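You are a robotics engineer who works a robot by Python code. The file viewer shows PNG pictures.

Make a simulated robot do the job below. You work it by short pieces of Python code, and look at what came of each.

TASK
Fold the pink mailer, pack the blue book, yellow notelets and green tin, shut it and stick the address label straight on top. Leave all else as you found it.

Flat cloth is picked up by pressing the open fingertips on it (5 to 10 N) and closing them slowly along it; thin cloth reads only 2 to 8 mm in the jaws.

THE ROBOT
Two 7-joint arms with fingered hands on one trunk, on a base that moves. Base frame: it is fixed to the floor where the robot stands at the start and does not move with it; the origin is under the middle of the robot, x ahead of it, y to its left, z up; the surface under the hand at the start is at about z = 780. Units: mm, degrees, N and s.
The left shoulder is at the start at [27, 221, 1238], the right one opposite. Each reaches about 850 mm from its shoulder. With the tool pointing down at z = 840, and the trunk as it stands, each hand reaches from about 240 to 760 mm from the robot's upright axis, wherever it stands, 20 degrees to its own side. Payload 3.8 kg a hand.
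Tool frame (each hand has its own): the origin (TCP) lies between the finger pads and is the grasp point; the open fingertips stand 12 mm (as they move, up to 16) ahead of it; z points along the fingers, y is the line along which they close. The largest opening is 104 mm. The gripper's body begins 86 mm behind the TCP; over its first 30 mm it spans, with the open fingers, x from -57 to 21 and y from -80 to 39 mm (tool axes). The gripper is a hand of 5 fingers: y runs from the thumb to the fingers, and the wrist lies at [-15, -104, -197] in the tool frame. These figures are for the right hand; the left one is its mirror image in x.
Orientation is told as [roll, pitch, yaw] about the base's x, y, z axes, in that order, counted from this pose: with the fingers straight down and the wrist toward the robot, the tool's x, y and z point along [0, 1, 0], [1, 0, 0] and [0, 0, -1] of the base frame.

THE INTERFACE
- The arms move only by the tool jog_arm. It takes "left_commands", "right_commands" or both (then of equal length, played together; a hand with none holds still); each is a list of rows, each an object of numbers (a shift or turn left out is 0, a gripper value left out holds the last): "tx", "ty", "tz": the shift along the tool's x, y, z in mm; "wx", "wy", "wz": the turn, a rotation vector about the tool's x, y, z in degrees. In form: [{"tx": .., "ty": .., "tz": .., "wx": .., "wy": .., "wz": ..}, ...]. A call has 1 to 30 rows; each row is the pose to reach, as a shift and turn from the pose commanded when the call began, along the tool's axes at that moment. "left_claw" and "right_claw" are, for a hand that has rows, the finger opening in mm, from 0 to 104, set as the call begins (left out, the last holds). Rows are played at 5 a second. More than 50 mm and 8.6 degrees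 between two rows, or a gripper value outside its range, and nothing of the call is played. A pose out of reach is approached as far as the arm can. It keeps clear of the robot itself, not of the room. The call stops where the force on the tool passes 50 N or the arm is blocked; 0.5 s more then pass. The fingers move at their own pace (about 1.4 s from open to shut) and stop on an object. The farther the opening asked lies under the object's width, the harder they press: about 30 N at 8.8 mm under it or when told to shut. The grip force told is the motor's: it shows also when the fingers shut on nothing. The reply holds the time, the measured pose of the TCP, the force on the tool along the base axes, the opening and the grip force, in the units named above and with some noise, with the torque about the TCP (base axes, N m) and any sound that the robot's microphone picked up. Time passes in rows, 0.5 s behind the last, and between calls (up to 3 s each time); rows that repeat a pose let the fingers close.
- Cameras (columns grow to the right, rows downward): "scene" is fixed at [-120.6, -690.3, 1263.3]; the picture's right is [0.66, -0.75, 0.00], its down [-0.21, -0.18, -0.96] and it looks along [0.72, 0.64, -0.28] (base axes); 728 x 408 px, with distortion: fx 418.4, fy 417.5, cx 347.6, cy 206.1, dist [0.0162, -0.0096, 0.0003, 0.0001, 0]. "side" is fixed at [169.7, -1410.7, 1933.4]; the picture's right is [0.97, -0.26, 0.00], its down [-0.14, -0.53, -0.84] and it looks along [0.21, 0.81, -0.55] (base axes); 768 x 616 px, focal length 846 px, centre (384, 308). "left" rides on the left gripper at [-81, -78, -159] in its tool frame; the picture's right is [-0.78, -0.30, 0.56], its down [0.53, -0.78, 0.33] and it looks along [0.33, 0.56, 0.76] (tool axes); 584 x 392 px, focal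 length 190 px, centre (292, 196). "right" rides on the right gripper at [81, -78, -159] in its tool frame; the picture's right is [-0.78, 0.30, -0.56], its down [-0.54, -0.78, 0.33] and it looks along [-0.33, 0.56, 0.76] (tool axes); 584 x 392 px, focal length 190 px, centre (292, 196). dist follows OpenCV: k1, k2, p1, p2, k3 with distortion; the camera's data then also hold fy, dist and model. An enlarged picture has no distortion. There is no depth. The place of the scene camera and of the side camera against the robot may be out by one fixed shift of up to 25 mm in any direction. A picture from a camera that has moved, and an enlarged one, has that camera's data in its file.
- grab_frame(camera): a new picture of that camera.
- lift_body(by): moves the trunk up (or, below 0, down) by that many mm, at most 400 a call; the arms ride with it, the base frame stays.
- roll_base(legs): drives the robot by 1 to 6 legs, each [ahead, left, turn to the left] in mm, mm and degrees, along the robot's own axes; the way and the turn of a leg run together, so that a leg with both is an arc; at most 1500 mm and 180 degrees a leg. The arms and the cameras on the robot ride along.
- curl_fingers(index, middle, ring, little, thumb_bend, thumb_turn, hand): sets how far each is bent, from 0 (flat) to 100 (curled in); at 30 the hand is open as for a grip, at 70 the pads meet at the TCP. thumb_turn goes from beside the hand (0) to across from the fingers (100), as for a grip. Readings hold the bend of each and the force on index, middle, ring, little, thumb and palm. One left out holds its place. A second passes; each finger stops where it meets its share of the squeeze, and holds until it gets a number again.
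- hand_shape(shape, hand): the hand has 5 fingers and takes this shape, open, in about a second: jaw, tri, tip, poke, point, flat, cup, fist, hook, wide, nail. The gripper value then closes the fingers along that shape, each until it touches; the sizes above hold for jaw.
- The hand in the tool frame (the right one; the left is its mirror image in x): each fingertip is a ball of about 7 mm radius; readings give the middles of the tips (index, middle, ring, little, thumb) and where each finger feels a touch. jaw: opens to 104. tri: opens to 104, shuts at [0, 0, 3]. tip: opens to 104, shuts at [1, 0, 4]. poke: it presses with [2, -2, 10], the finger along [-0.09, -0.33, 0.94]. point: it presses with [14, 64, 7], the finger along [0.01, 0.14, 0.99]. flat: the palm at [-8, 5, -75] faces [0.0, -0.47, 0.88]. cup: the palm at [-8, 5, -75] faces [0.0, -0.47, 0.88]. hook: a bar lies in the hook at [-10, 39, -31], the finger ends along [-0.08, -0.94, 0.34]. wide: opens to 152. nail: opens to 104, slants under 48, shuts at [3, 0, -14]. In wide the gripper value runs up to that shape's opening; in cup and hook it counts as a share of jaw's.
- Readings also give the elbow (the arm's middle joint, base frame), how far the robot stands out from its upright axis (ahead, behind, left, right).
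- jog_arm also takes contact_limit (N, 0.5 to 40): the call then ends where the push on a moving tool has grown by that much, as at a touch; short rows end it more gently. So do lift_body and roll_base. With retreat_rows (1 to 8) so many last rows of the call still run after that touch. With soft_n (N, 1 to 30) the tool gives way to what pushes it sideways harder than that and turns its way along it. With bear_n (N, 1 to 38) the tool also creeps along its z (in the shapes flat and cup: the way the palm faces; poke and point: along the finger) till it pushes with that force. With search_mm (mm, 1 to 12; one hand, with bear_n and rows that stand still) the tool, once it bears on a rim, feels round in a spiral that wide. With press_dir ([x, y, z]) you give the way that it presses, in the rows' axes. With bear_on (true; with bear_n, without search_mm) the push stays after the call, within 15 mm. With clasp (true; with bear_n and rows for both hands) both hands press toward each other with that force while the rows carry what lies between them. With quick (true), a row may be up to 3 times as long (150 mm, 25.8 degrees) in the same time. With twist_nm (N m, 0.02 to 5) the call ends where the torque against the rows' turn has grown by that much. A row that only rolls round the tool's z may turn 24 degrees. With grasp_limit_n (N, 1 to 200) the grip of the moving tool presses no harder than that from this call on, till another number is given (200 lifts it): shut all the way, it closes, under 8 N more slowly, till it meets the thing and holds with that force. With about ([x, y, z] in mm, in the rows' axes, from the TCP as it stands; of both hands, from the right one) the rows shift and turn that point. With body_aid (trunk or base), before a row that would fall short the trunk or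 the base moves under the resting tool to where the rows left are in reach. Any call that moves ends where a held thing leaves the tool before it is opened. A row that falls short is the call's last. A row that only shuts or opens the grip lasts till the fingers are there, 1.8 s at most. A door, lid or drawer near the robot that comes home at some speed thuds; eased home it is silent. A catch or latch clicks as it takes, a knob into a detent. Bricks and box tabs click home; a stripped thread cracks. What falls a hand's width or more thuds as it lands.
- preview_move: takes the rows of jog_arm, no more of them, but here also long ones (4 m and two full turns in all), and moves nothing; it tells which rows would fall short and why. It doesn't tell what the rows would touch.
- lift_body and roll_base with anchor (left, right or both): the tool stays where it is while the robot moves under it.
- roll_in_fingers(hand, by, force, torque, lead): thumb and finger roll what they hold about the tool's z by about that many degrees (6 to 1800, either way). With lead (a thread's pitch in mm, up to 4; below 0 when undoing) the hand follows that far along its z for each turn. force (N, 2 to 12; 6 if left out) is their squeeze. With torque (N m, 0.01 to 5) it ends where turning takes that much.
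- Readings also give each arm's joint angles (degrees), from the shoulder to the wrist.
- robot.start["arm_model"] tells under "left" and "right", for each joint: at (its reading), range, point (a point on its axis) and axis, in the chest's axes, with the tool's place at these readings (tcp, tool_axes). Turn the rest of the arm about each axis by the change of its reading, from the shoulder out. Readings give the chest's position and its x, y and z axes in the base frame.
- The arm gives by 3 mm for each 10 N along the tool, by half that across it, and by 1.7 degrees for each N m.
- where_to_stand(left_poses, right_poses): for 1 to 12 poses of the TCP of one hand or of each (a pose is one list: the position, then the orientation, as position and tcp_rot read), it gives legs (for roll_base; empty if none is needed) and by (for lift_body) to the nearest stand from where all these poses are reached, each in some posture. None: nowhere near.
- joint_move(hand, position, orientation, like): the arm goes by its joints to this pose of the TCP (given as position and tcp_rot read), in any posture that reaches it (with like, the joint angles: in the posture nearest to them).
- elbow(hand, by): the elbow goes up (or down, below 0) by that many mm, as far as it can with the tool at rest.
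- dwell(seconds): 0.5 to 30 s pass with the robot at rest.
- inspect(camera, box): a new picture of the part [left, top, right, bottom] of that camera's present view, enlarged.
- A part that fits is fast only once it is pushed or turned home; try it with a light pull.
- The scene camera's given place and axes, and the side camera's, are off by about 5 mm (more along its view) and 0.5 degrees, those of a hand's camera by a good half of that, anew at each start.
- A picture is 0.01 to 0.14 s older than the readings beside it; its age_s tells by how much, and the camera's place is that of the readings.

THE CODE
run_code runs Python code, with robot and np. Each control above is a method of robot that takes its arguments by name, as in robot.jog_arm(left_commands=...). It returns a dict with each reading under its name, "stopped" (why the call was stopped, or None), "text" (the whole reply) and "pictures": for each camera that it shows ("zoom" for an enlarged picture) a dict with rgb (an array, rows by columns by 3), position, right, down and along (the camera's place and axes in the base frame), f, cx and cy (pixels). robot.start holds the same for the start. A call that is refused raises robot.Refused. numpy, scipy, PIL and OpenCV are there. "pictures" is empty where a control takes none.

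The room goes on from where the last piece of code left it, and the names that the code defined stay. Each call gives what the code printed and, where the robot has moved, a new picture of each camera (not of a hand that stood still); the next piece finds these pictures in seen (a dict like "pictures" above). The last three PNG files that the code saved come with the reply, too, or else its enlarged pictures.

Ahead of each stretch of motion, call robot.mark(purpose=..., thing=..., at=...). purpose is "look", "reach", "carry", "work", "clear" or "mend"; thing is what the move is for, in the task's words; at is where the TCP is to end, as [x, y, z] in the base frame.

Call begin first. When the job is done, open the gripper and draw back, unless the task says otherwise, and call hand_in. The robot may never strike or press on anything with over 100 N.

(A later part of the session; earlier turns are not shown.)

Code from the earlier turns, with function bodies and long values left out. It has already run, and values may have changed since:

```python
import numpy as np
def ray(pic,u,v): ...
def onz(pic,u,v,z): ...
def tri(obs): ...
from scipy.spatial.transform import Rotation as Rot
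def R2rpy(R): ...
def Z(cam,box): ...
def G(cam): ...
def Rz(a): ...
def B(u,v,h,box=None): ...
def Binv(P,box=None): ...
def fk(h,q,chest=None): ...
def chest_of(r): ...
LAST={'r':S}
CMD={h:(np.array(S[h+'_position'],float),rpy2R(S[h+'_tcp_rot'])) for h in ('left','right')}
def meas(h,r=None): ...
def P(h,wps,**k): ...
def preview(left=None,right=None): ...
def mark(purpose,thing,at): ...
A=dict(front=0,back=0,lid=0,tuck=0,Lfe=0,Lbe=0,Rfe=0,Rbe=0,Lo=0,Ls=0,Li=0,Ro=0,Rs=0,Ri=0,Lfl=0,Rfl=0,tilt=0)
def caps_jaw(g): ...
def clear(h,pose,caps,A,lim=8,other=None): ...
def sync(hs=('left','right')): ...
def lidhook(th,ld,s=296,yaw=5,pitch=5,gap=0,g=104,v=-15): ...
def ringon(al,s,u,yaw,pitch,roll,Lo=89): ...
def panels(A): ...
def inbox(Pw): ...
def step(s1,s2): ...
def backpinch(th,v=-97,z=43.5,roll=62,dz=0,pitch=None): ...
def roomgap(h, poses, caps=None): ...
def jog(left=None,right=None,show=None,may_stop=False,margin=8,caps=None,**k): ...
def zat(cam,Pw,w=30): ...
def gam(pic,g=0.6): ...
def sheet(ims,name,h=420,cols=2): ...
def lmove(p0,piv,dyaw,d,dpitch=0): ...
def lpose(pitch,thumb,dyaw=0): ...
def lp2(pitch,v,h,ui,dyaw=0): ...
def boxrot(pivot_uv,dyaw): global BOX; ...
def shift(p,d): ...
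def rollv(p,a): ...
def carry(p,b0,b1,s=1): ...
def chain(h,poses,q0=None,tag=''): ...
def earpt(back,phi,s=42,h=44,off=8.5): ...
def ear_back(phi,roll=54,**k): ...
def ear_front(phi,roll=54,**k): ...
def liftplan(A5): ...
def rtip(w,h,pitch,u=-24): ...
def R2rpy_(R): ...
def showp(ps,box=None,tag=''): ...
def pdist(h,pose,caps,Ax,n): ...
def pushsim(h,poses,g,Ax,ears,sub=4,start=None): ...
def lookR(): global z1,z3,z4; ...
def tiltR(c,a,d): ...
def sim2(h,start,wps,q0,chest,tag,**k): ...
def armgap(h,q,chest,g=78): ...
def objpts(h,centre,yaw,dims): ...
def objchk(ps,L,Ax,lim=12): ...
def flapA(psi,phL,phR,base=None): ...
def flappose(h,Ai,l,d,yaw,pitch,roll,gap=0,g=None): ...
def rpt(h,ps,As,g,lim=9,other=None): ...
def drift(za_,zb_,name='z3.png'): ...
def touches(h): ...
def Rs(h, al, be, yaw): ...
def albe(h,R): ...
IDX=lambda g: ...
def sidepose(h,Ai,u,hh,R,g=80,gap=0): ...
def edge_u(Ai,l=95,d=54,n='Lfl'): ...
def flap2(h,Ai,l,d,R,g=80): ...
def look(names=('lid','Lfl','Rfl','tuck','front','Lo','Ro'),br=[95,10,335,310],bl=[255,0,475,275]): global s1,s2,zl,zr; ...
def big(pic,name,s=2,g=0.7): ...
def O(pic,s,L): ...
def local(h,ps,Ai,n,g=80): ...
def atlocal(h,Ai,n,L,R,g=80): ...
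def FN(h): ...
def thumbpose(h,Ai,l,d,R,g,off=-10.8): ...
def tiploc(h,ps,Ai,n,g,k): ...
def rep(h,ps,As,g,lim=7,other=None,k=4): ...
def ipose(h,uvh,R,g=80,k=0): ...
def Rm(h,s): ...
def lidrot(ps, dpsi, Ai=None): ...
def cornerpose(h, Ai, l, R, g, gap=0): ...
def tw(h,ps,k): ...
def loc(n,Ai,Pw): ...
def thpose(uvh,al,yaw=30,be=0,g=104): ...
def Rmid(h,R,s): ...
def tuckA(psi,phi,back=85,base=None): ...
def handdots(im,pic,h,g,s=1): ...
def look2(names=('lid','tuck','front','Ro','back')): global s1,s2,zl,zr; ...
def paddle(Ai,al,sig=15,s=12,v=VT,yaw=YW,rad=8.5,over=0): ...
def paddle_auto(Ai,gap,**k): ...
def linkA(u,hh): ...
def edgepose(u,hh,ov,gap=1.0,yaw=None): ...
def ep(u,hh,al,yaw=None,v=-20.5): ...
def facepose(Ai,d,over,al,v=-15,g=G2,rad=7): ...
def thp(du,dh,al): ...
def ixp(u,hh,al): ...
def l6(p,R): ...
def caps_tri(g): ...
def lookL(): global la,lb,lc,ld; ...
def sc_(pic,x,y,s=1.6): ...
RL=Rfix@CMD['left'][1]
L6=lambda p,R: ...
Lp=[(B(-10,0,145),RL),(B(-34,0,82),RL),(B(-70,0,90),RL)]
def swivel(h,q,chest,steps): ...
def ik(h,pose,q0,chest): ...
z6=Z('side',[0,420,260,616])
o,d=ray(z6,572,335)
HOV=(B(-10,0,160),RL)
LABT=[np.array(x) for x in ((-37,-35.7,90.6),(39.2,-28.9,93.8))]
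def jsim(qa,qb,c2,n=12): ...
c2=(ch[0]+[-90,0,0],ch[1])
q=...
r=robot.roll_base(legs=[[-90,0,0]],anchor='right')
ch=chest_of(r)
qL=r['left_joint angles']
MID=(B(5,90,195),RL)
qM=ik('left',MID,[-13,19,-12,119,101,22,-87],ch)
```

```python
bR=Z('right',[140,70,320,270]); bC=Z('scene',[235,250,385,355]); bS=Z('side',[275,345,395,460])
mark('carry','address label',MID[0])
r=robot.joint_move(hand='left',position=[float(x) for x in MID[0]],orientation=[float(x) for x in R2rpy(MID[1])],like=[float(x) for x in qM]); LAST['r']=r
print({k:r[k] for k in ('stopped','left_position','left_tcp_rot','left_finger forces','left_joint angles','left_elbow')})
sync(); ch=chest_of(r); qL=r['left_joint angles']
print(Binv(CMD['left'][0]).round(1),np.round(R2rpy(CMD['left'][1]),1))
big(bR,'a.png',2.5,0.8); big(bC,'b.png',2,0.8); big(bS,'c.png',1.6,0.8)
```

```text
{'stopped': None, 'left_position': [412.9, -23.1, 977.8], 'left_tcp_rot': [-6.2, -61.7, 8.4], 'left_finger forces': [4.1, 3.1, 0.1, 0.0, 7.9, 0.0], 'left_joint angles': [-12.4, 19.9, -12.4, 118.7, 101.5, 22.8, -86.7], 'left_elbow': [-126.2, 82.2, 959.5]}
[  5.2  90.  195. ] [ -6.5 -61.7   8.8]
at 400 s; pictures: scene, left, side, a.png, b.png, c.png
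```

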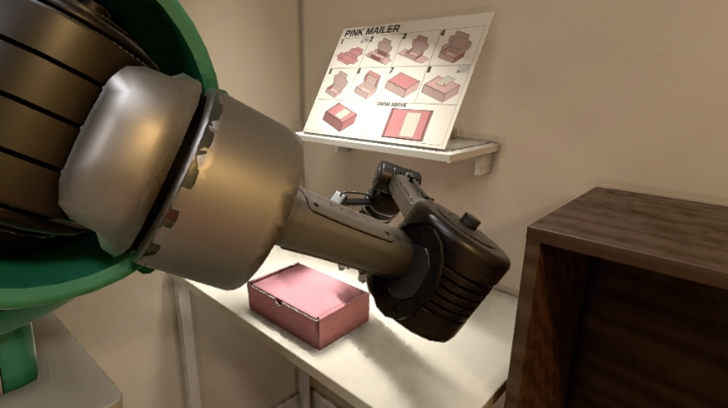

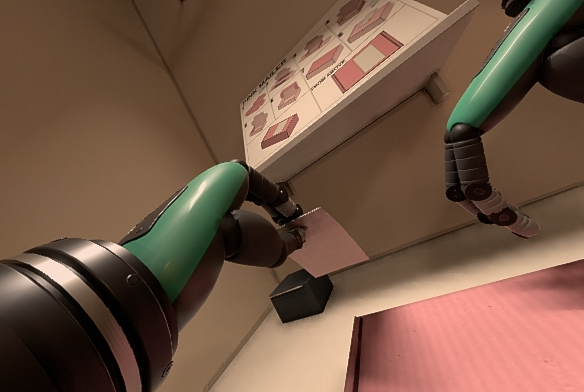

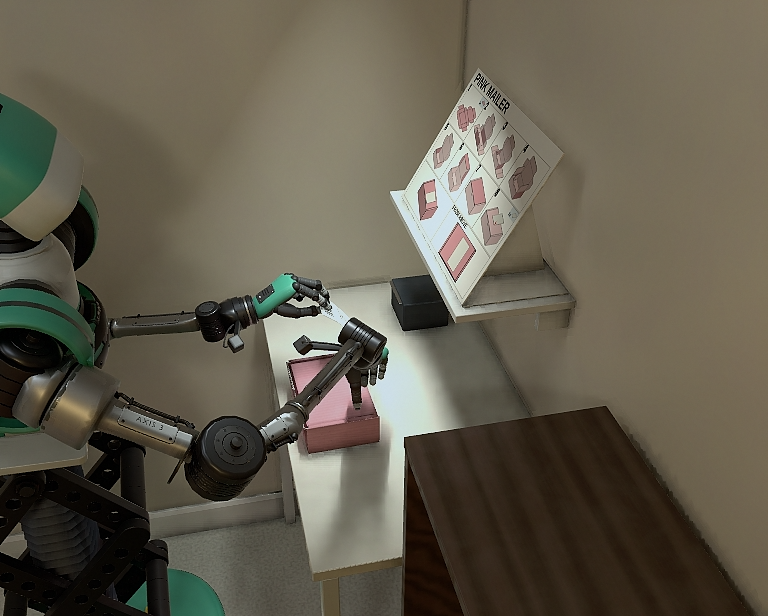

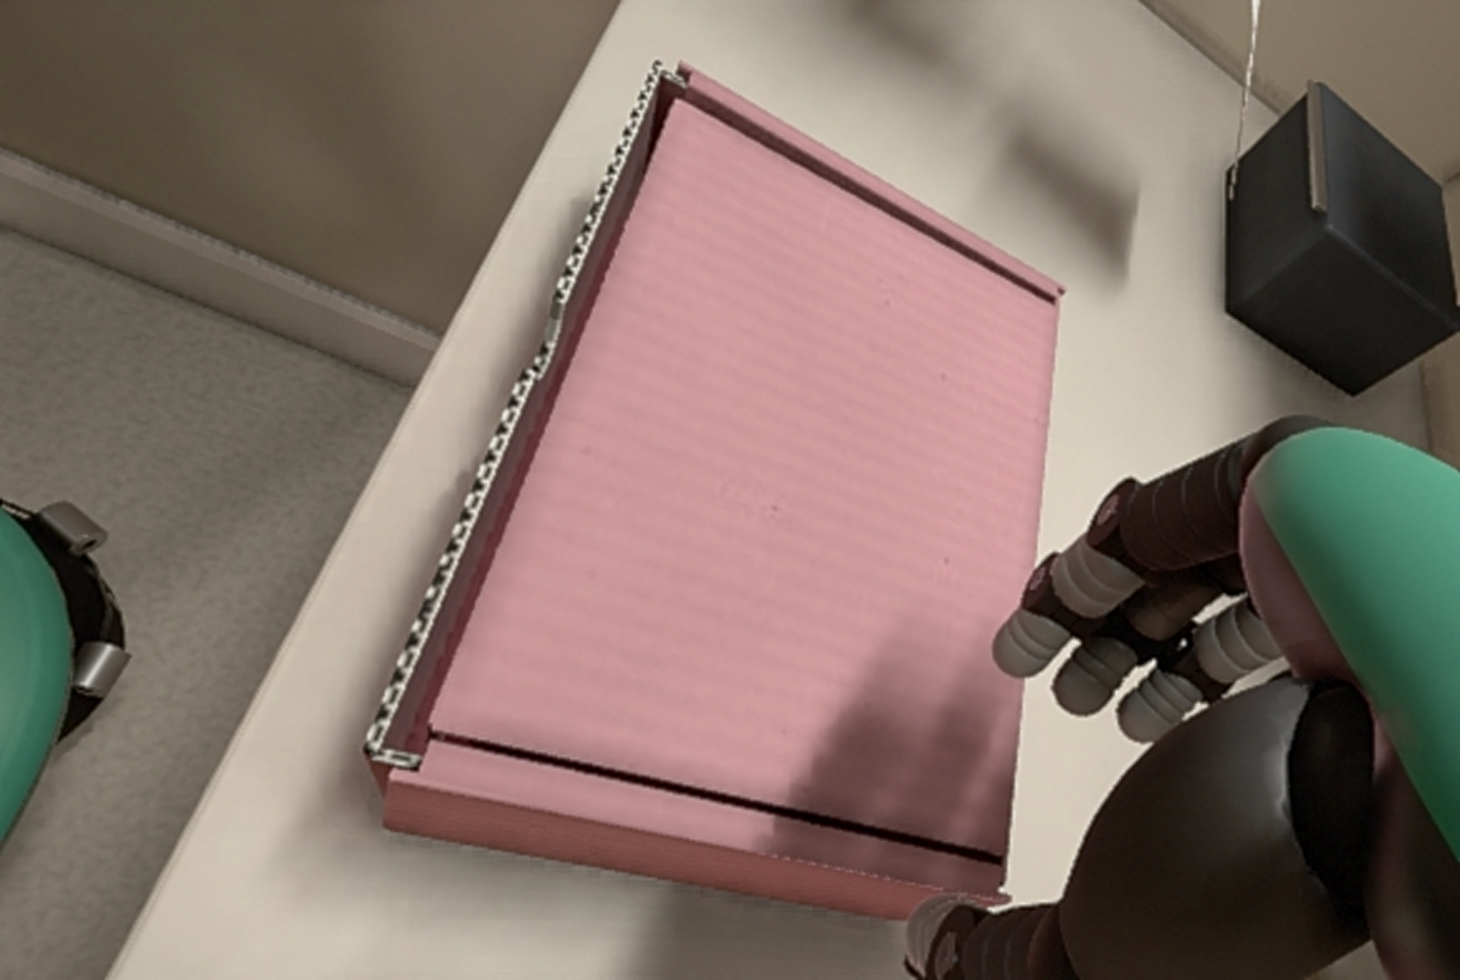

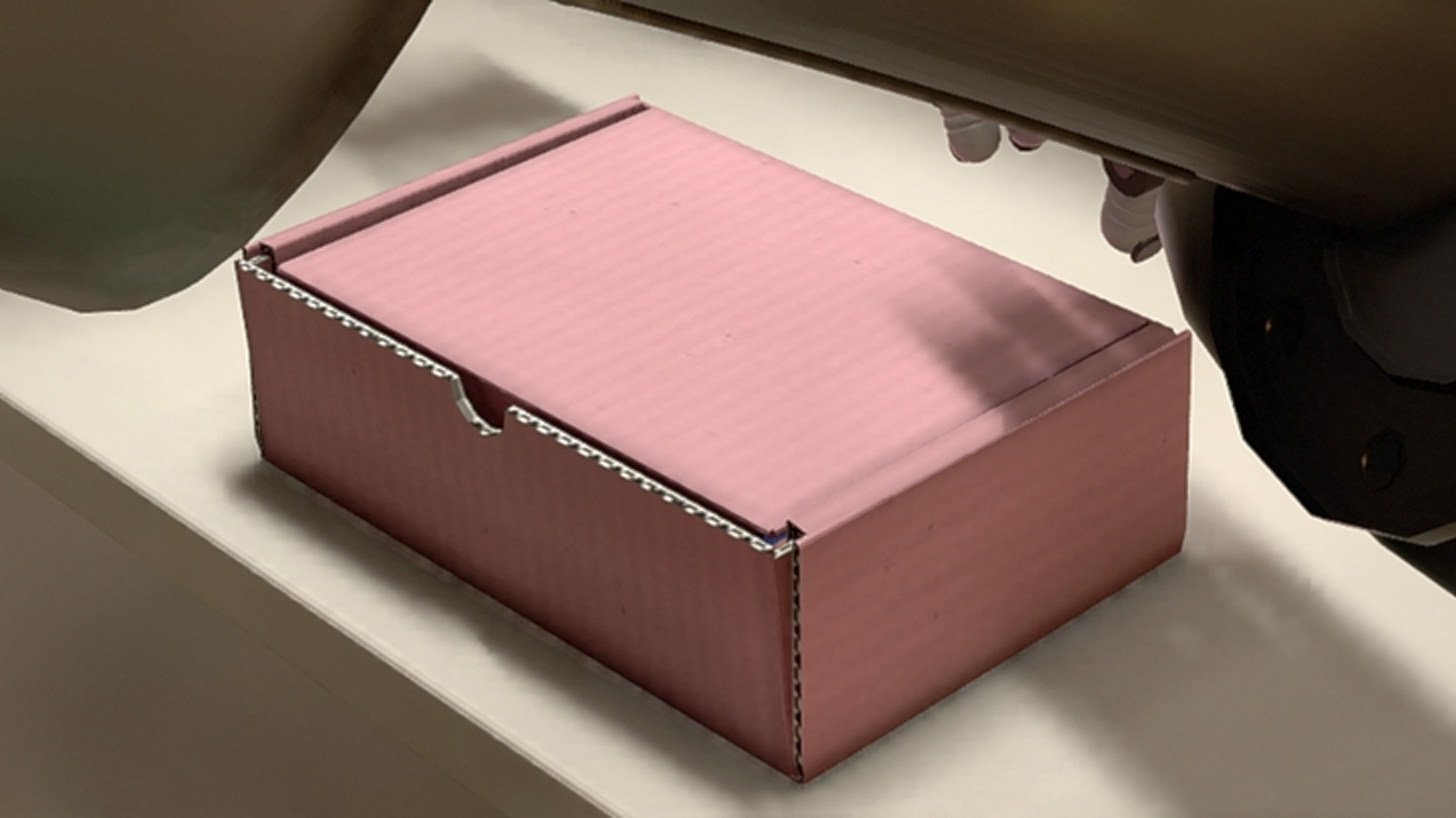

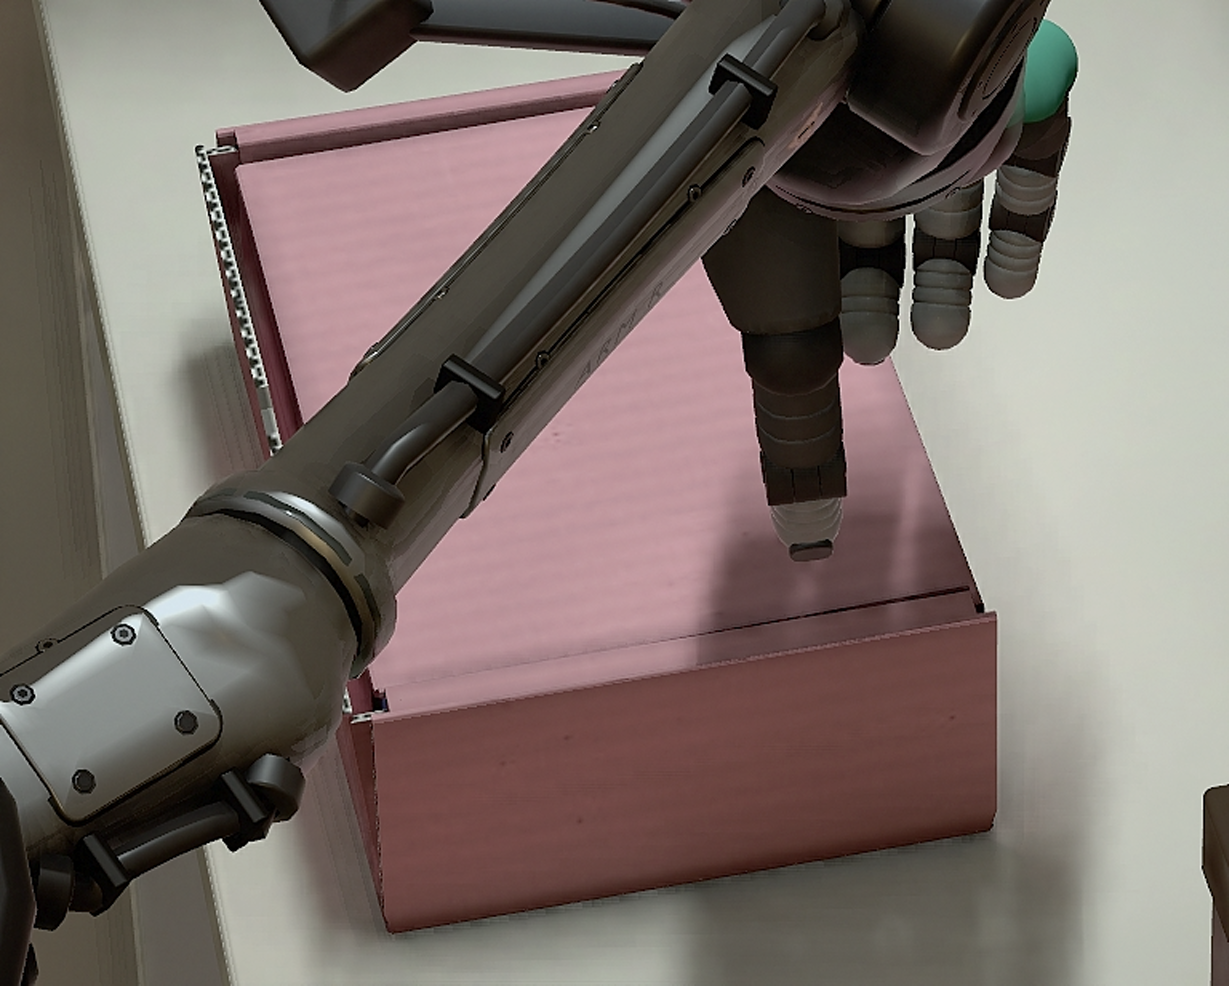

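```python
obs=dict(FL=[sc_(bR,676,98,2.5),sc_(bC,279,267,2),sc_(bS,236,167,1.6)],BL=[sc_(bR,1057,305,2.5),sc_(bC,649,109,2)],
 BR=[sc_(bR,1003,855,2.5),sc_(bC,1152,321,2),sc_(bS,969,586,1.6)],FR=[sc_(bR,430,727,2.5),sc_(bC,773,532,2),sc_(bS,372,688,1.6)],
 wFR=[sc_(bR,389,781,2.5),sc_(bC,801,546,2),sc_(bS,373,725,1.6)],wBR=[sc_(bR,1010,900,2.5),sc_(bC,1190,334,2),sc_(bS,996,616,1.6)],
 wFL=[sc_(bR,683,62,2.5),sc_(bC,244,247,2),sc_(bS,217,130,1.6)],wBL=[sc_(bR,1064,289,2.5),sc_(bC,637,96,2)])
LC={}
for n,o in obs.items():
    x,e=tri(o); LC[n]=x; print(n,x.round(1),Binv(x).round(1),e,'| on z846:',[Binv(onz(*k,846))[:2].round(1) for k in o])
zl=G('left'); big(zl,'a.png',2.4,0.6); zr=G('right'); big(zr,'b.png',2.4,0.7)
```

```text
FL [337.5 -17.1 843.3] [-69.7  95.1  59.7] [0.4, 0.2, 0.2] | on z846: [array([-69.6,  92.5]), array([-72.7,  90.3]), array([-70.2,  91.3])]
BL [474.  -13.3 843.8] [ 66.7 100.5  60.2] [0.2, 0.2] | on z846: [array([65.4, 98.2]), array([63.5, 96.5])]
BR [ 470.6 -213.4  846.7] [ 65.8 -99.6  63.1] [0.4, 0.4, 0.4] | on z846: [array([ 66.4, -99. ]), array([ 67.2, -99. ]), array([ 65.6, -99.1])]
FR [ 336.1 -211.8  844.2] [-68.7 -99.7  60.6] [0.7, 0.4, 0.8] | on z846: [array([ -68. , -100.3]), array([ -71. , -102.4]), array([ -69.5, -100.9])]
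wFR [ 333.6 -224.2  846. ] [ -71.1 -112.1   62.4] [0.1, 0.5, 0.5] | on z846: [array([ -70.9, -112. ]), array([ -70.6, -111.3]), array([ -71.3, -112.8])]
wBR [ 474.1 -223.9  845.7] [  69.5 -110.1   62.1] [0.5, 0.3, 0.3] | on z846: [array([  69.9, -110.1]), array([  68.7, -110.7]), array([  69.1, -110.3])]
wFL [335.5  -4.1 845.3] [-71.9 108.1  61.7] [0.4, 0.1, 0.5] | on z846: [array([-71.5, 107.6]), array([-72.4, 107. ]), array([-72.4, 106.9])]
wBL [475.2  -6.3 845.6] [ 67.9 107.6  62. ] [0.3, 0.3] | on z846: [array([ 67.7, 107.5]), array([ 67.2, 106.3])]
at 400 s; pictures: a.png, b.png
```

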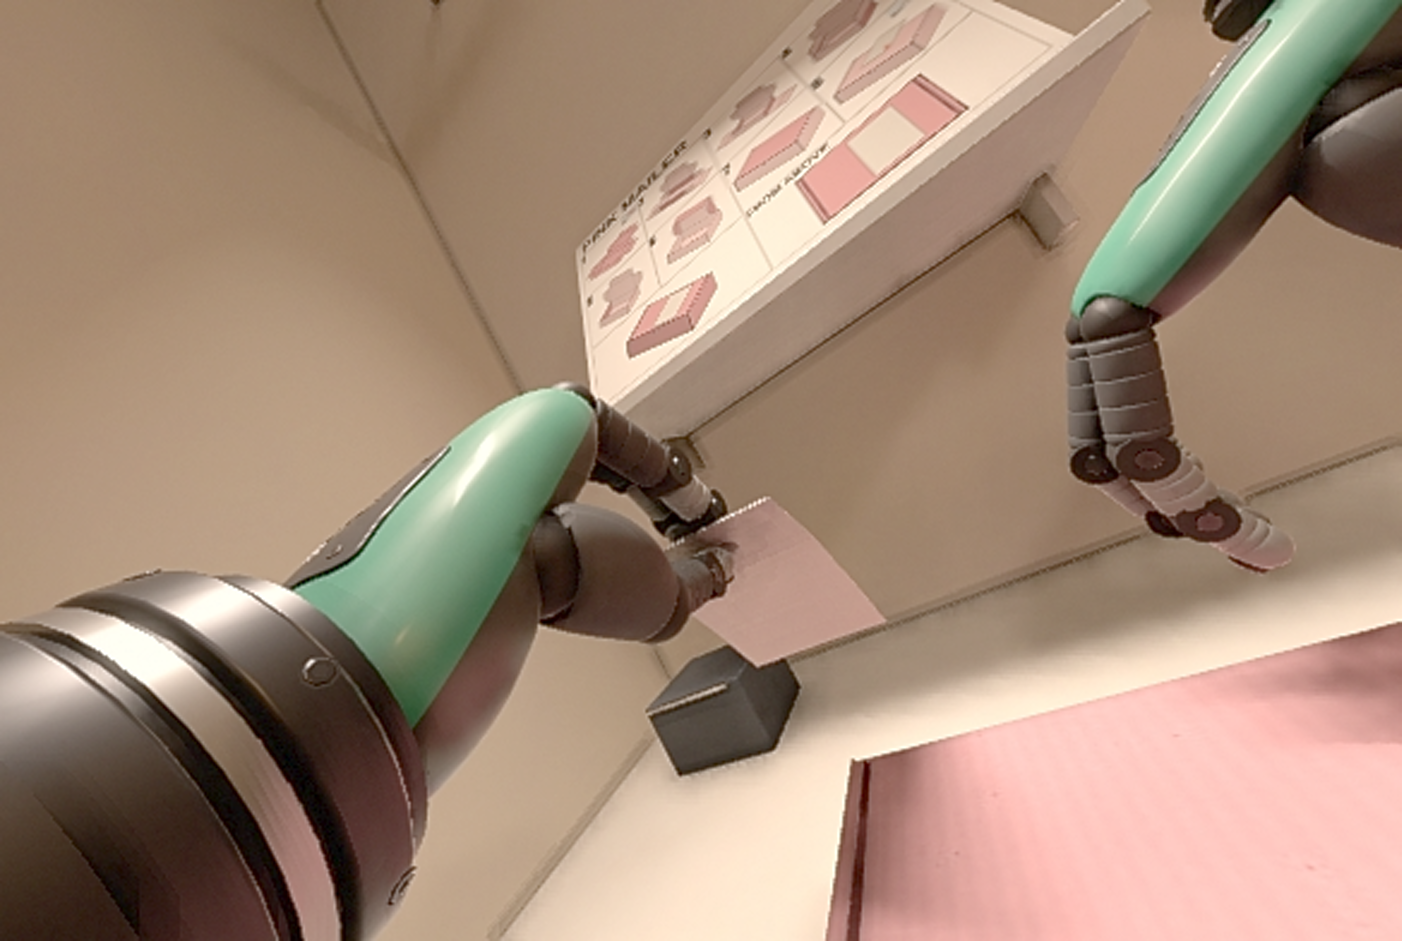

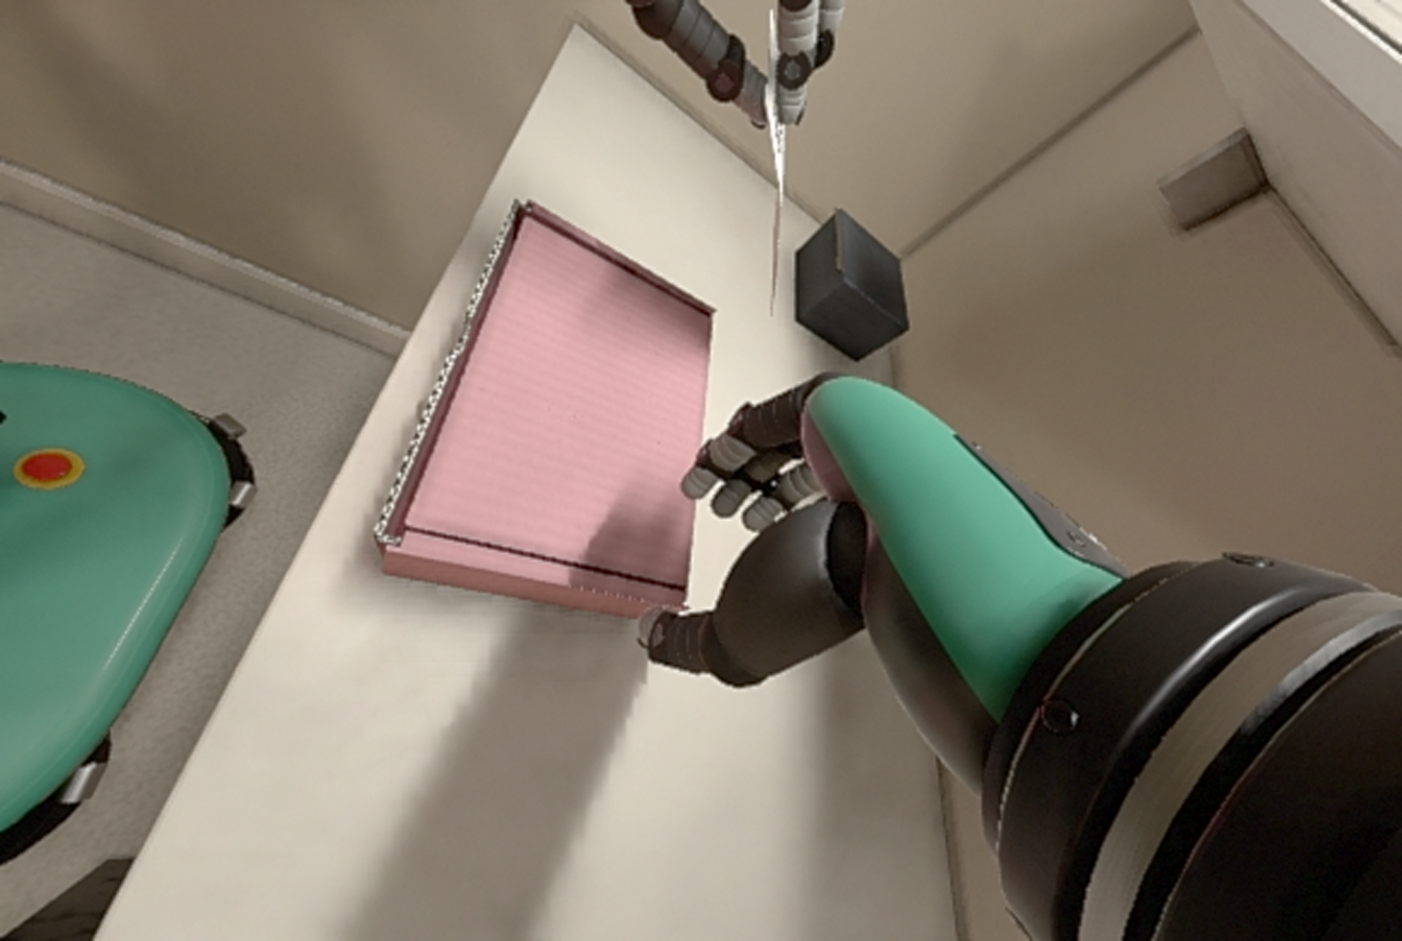

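```python
BOX=dict(c=np.array([406.,-114.6]),yaw=-0.4); A['lid']=87.5
HOV=(B(-11,0,143),RL)
pl=P('left',[(B(-7,25,165),RL),HOV],v=20,blend=25)
for p in pl[-3:]: print(clear('left',p,caps_tri(2),A,25,('right',CMD['right'],caps_jaw(48))))
pv=preview(left=pl); assert 'every row' in pv['text']
mark('carry','address label',HOV[0])
r=jog(left=pl,caps=caps_tri(2),may_stop=True)
def lookB():
    global lR,lL,lC,lS
    lR=Z('right',[175,75,335,235]); lL=Z('left',[250,180,430,320]); lC=Z('scene',[245,235,375,335]); lS=Z('side',[280,325,390,435])
    big(lR,'a.png',2.2,0.8); big(lL,'b.png',2.2,0.7); big(lC,'c.png',2,0.8)
lookB()
```

```text
{}
{}
{}
preview: every row is in reach
left fingertips at the last pose, as now bent (base frame): [[401.0, -122.0, 930.0], [400.0, -106.0, 931.0], [334.0, -91.0, 951.0], [328.0, -79.0, 954.0], [394.0, -115.0, 921.0]]
t 402.0 stopped: None
  left p [396.2, -113.8, 926.7] uvh [ -9.8   0.7 143.1] rot [-6.2, -61.8, 8.4] F [0.5, -0.8, 0.1] gap 1.1 grip 10.2 ff [4.2, 3.1, 0.0, 0.0, 7.7, 0.0] q [-10, 13, -26, 110, 80, 32, -75]
  | left joints allow a turn about the tool's z of: [30.0, -30.0]
  | stops so far: 3
at 402 s; pictures: scene, left, side, a.png, b.png, c.png
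```

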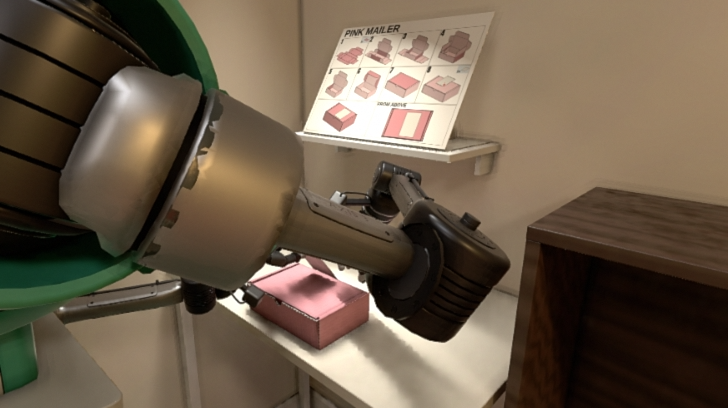

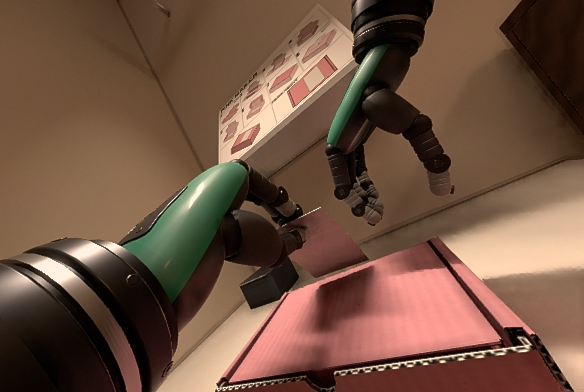

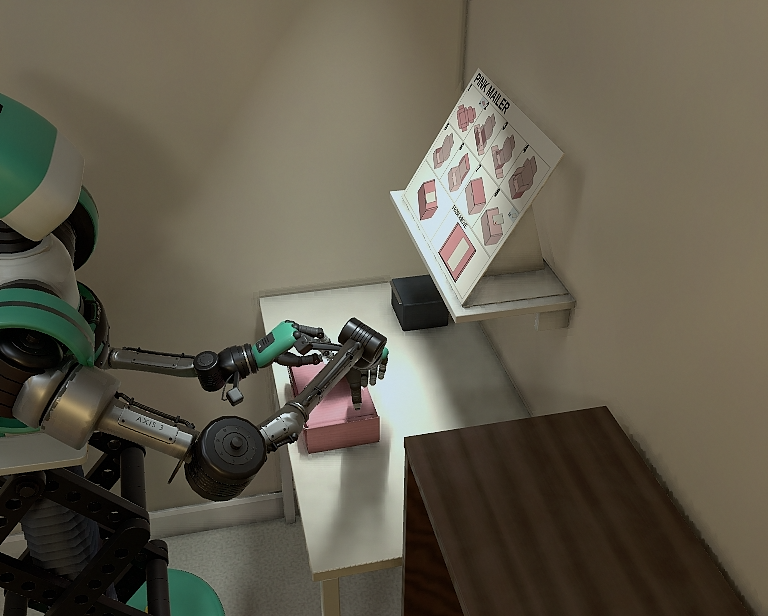

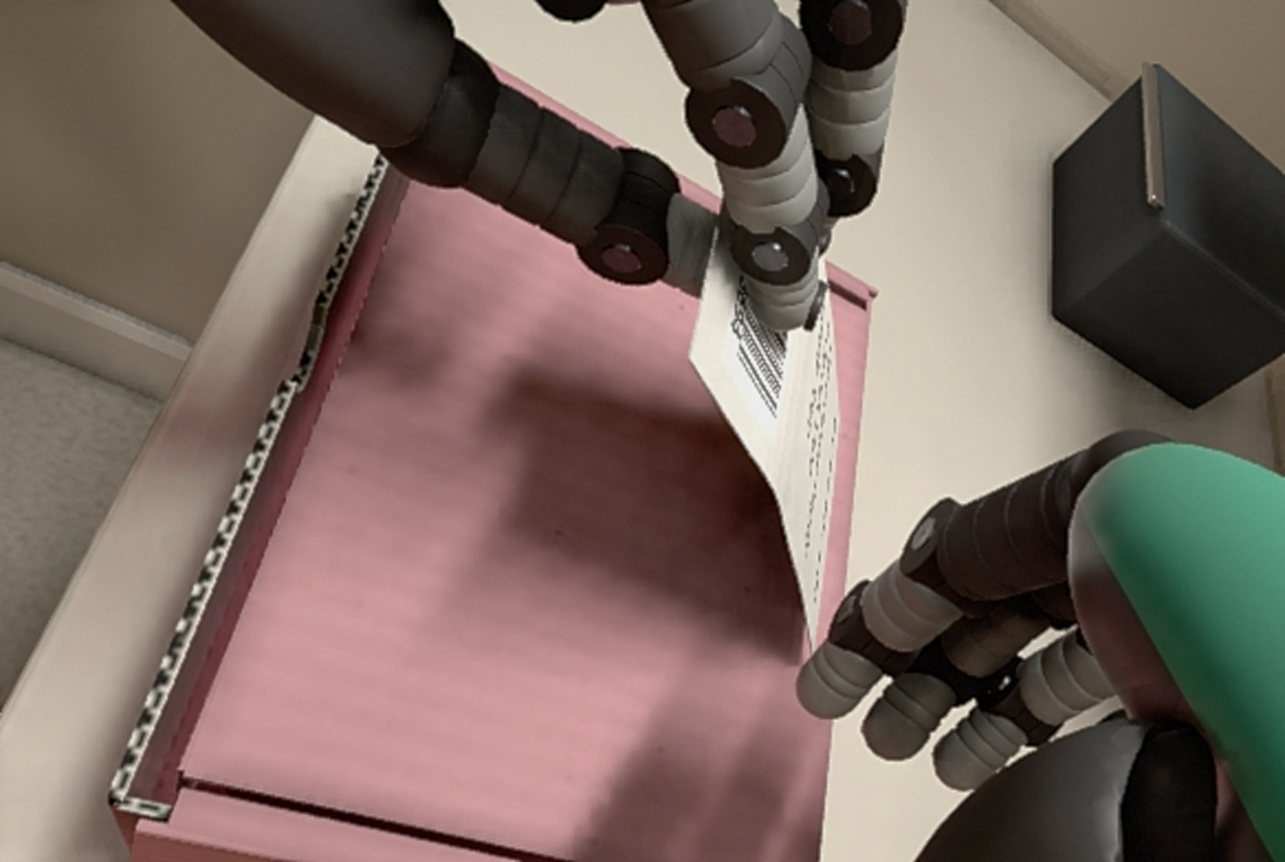

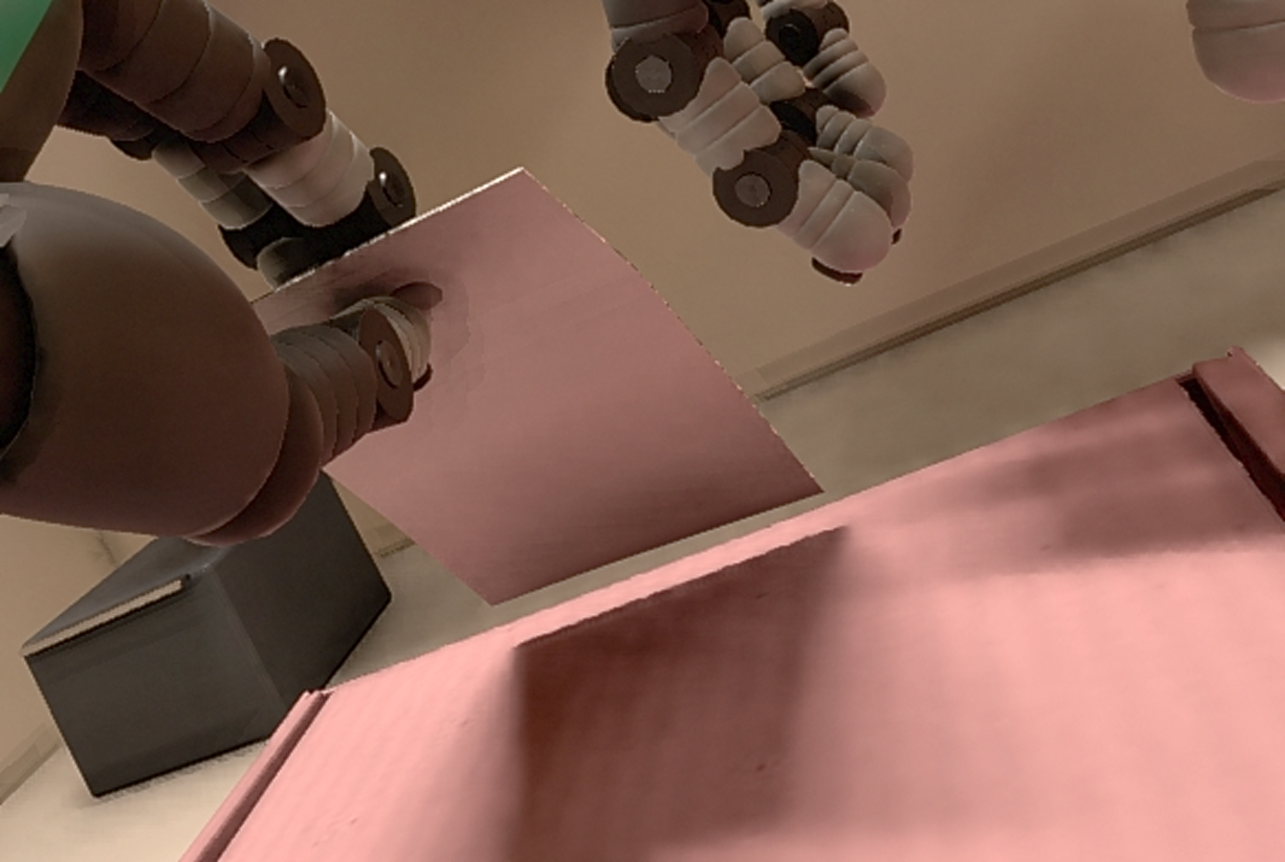

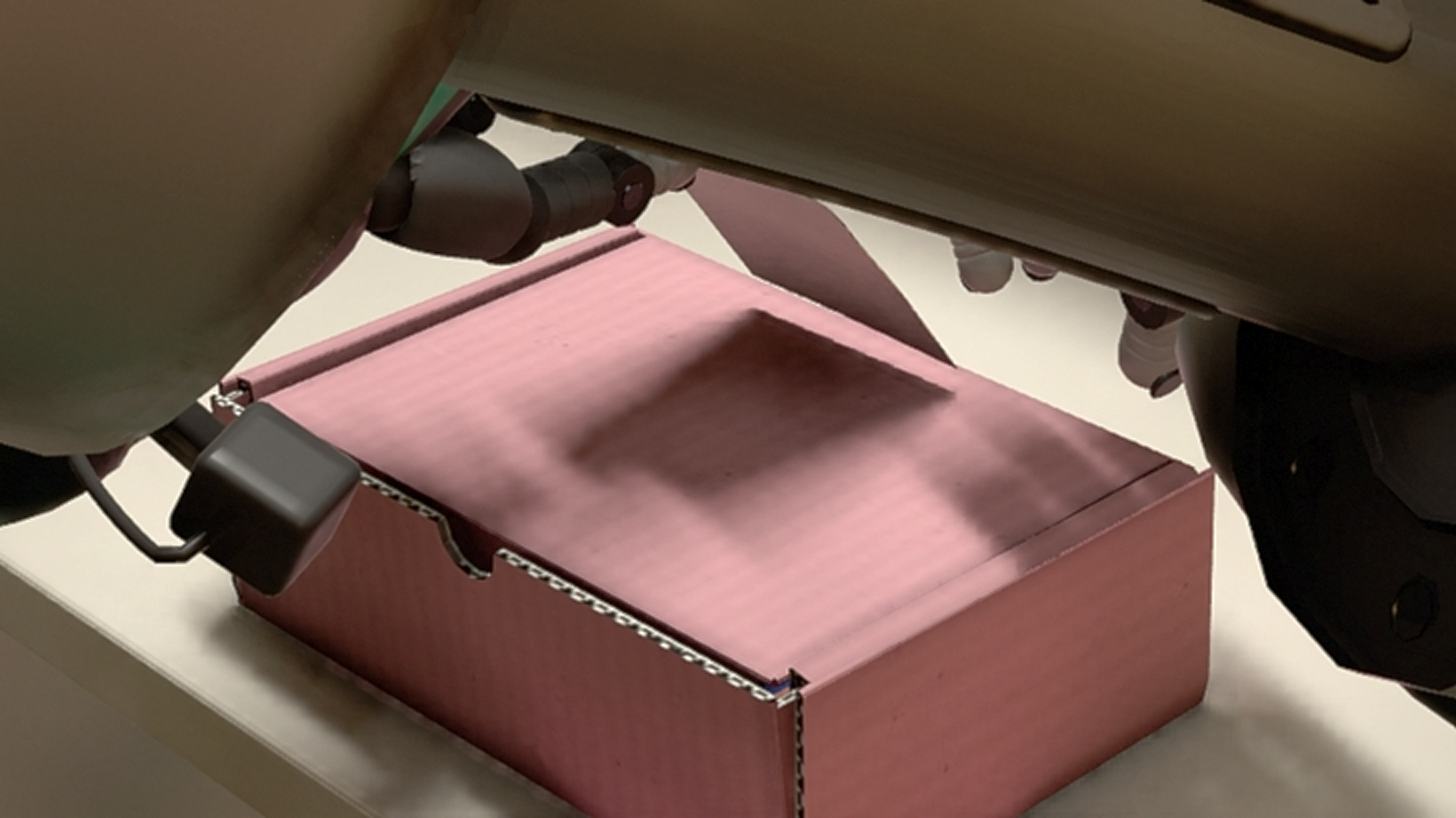

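```python
obs=dict(NR=[sc_(lR,689,358,2.2),sc_(lL,522,167,2.2)],FR=[sc_(lR,812,655,2.2),sc_(lL,824,491,2.2),sc_(lC,958,368,2)],FL=[sc_(lR,840,412,2.2),sc_(lL,493,604,2.2),sc_(lC,752,273,2)],
  K=[sc_(lR,774,491,2.2),sc_(lL,636,272,2.2),sc_(lC,822,203,2)],
  wBL=[sc_(lR,879,291,2.2),sc_(lL,307,692,2.2),sc_(lC,632,224,2)],wBR=[sc_(lL,1240,347,2.2),sc_(lC,1215,472,2)])
for n,o in obs.items():
    x,e=tri(o); print(n,Binv(x).round(1),e,[Binv(tri([o[i],o[j]])[0]).round(1) for i in range(len(o)) for j in range(i)] if len(o)>2 else '')
z=Z('right',[255,135,305,205]); big(z,'a.png',2,0.9)
z7=Z('side',[300,330,380,400]); big(z7,'b.png',1.3,0.7)
```

```text
NR [-20.7 -37.6 152.7] [1.5, 1.5] 
FR [ 55.2 -34.   69.6] [1.9, 1.6, 0.4] [array([ 54.8, -34. ,  69.7]), array([ 56.6, -31.8,  68.4]), array([ 54.4, -35.4,  69.7])]
FL [53.8 41.9 72.7] [2.8, 2.7, 0.2] [array([53.7, 41.9, 72.8]), array([55.2, 45.2, 71.5]), array([51.6, 38.9, 73. ])]
K [  8.  -35.8 129.8] [0.7, 2.6, 2.1] [array([  9.1, -36.1, 128.7]), array([  7.7, -35.2, 131. ]), array([  6.1, -37. , 130.1])]
wBL [ 69.6 109.3  62.1] [2.3, 1.9, 1.1] [array([ 69.7, 109. ,  62.7]), array([ 71.9, 114.1,  59.6]), array([ 64.6, 103.6,  63.8])]
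wBR [  68.6 -109.7   62.3] [0.1, 0.1]
at 402 s; pictures: a.png, b.png
```

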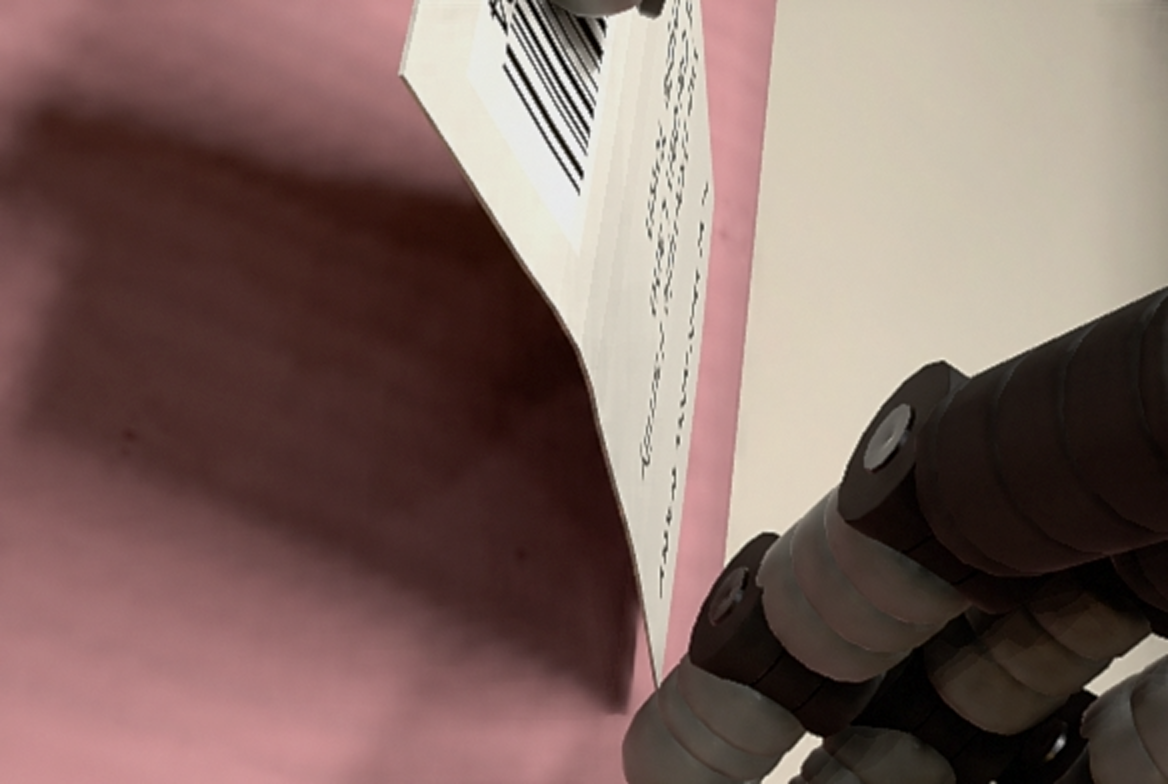

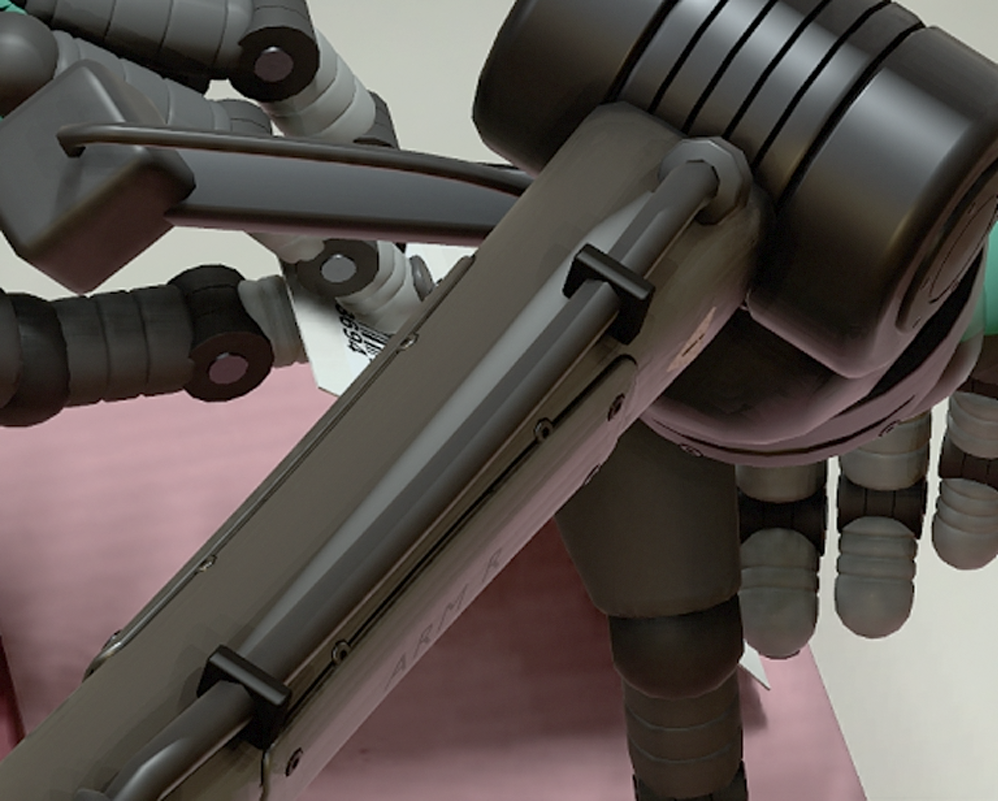

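```python
print('FR with side',Binv(tri([sc_(lR,812,655,2.2),sc_(lL,824,491,2.2),sc_(lC,958,368,2),sc_(z7,769,689,1.3)])[0]).round(1), Binv(tri([sc_(lL,824,491,2.2),sc_(z7,769,689,1.3)])[0]).round(1))
print('NR with side',Binv(tri([sc_(lR,689,358,2.2),sc_(lL,522,167,2.2),sc_(z7,319,388,1.3)])[0]).round(1))
def onv(o_,v):
    o,d=ray(*o_); a=Binv(o); b=Binv(o+d*1000); s=(v-a[1])/(b[1]-a[1]); return a+(b-a)*s
print('ip joint',Binv(tri([sc_(lR,622,258,2.2),sc_(lL,385,357,2.2),sc_(lC,631,192,2),sc_(z7,226,365,1.3)])[0]).round(1))
for x,y in ((628,226),(490,262),(372,232),(680,191)): print([onv(sc_(lC,x,y,2),v).round(1) for v in (-8,0)])
dR=Rz(-0.8)@Rot.from_rotvec(np.radians([-2.0,0,0])).as_matrix()
RL2=dR@CMD['left'][1]; print(np.round(R2rpy(RL2),1))
off=CMD['left'][0]-meas('left')[0]; print('cmd-meas',off.round(1))
def arc(ph): return (B(55.2-76.4*np.cos(np.radians(ph))-18,0,61.5+76.4*np.sin(np.radians(ph))+13.5),RL2)
pl=P('left',[(B(-9.8,0,139),RL2)],n=2,blend=0)+[arc(p) for p in (52,48,43,37,31,25,19,14,10,7.5,6)]
for p in pl[-3:]: print(Binv(p[0]).round(1),clear('left',p,caps_tri(2),A,12,('right',CMD['right'],caps_jaw(48))))
print(roomgap('left',pl,caps_tri(2)))
preview(left=pl+[(B(-75,0,88),RL2),(B(-95,30,120),RL2)]);
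```

```text
FR with side [ 55.  -34.   69.8] [ 54.7 -34.9  69.9]
NR with side [-21.  -37.6 152.8]
ip joint [-32.  -10.  138.9]
[array([-31.9,  -8. , 129.6]), array([-25.1,   0. , 124.9])]
[array([-73.7,  -8. , 134.1]), array([-67.5,   0. , 129.5])]
[array([-106.2,   -8. ,  152.2]), array([-100.5,    0. ,  147.8])]
[array([-15.2,  -8. , 133.4]), array([ -8.1,   0. , 128.8])]
[-10.5 -61.4  11.4]
cmd-meas [-0.6 -0.4 -0. ]
[-38.    0.   88.3] {('thumb1', 'lid'): 7.8, ('thumbtip', 'lid'): 8.0, ('thumb1', 'tuck'): 9.6, ('thumb1', 'front'): 11.8}
[-38.5  -0.   85. ] {('thumb1', 'lid'): 4.5, ('thumbtip', 'lid'): 4.7, ('thumb1', 'tuck'): 6.3, ('thumb1', 'front'): 8.6}
[-38.8   0.   83. ] {('thumb1', 'lid'): 2.5, ('thumbtip', 'lid'): 2.7, ('thumb1', 'tuck'): 4.3, ('thumb1', 'front'): 6.7}
{'cab': (365.1, 'cam', 0), 'shelf': (229.8, 'middle1', 0), 'wallL': (234.7, 'elbow', 12), 'wallB': (374.3, 'indextip', 1), 'disp': (307.7, 'middletip', 2), 'table': (91.2, 'wrist', 12)}
preview: every row is in reach
left fingertips at the last pose, as now bent (base frame): [[317.0, -92.0, 907.0], [316.0, -76.0, 908.0], [250.0, -60.0, 928.0], [244.0, -48.0, 929.0], [310.0, -85.0, 898.0]]
at 402 s; pictures: scene, side
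```

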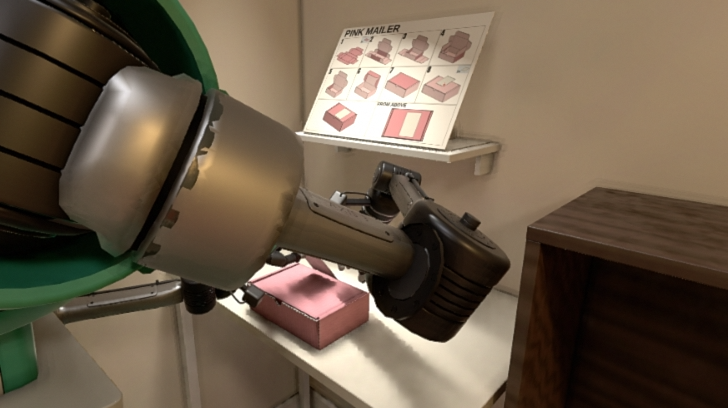

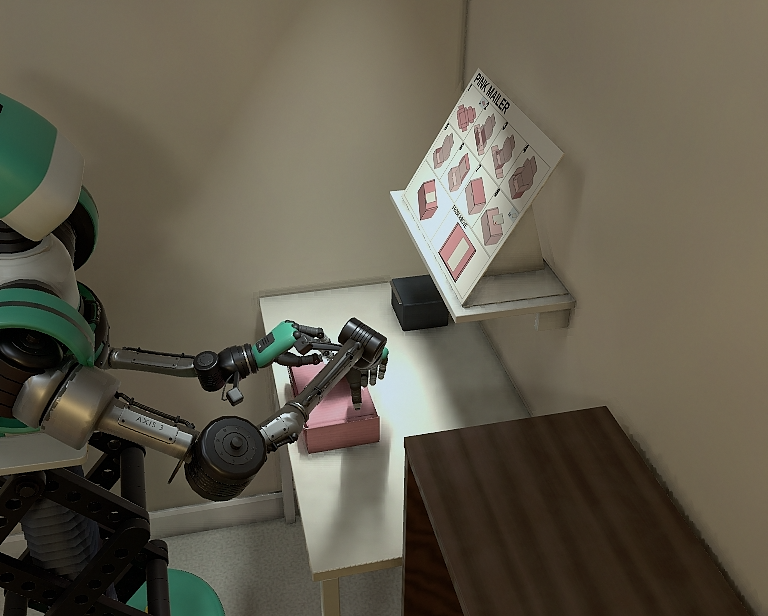

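```python
pl=P('left',[(B(-9.8,0,139),RL2)],n=2,blend=0)+[arc(p) for p in (52,48,43,37,31,25,19,14,10,8,7)]
mark('carry','address label',pl[-1][0])
r=jog(left=pl,caps=caps_tri(2),may_stop=True)
lookB()
```

```text
t 405.2 stopped: None
  left p [366.8, -115.5, 866.1] uvh [-39.2  -1.2  82.5] rot [-10.6, -61.3, 11.7] F [-0.5, 1.2, -0.1] gap 1.2 grip 10.4 ff [4.2, 3.0, 0.0, 0.1, 7.7, 0.0] q [-11, 18, -32, 101, 70, 41, -58]
  | left joints allow a turn about the tool's z of: [280.0, -40.0]
  | stops so far: 3
at 405 s; pictures: scene, left, side, a.png, b.png, c.png
```

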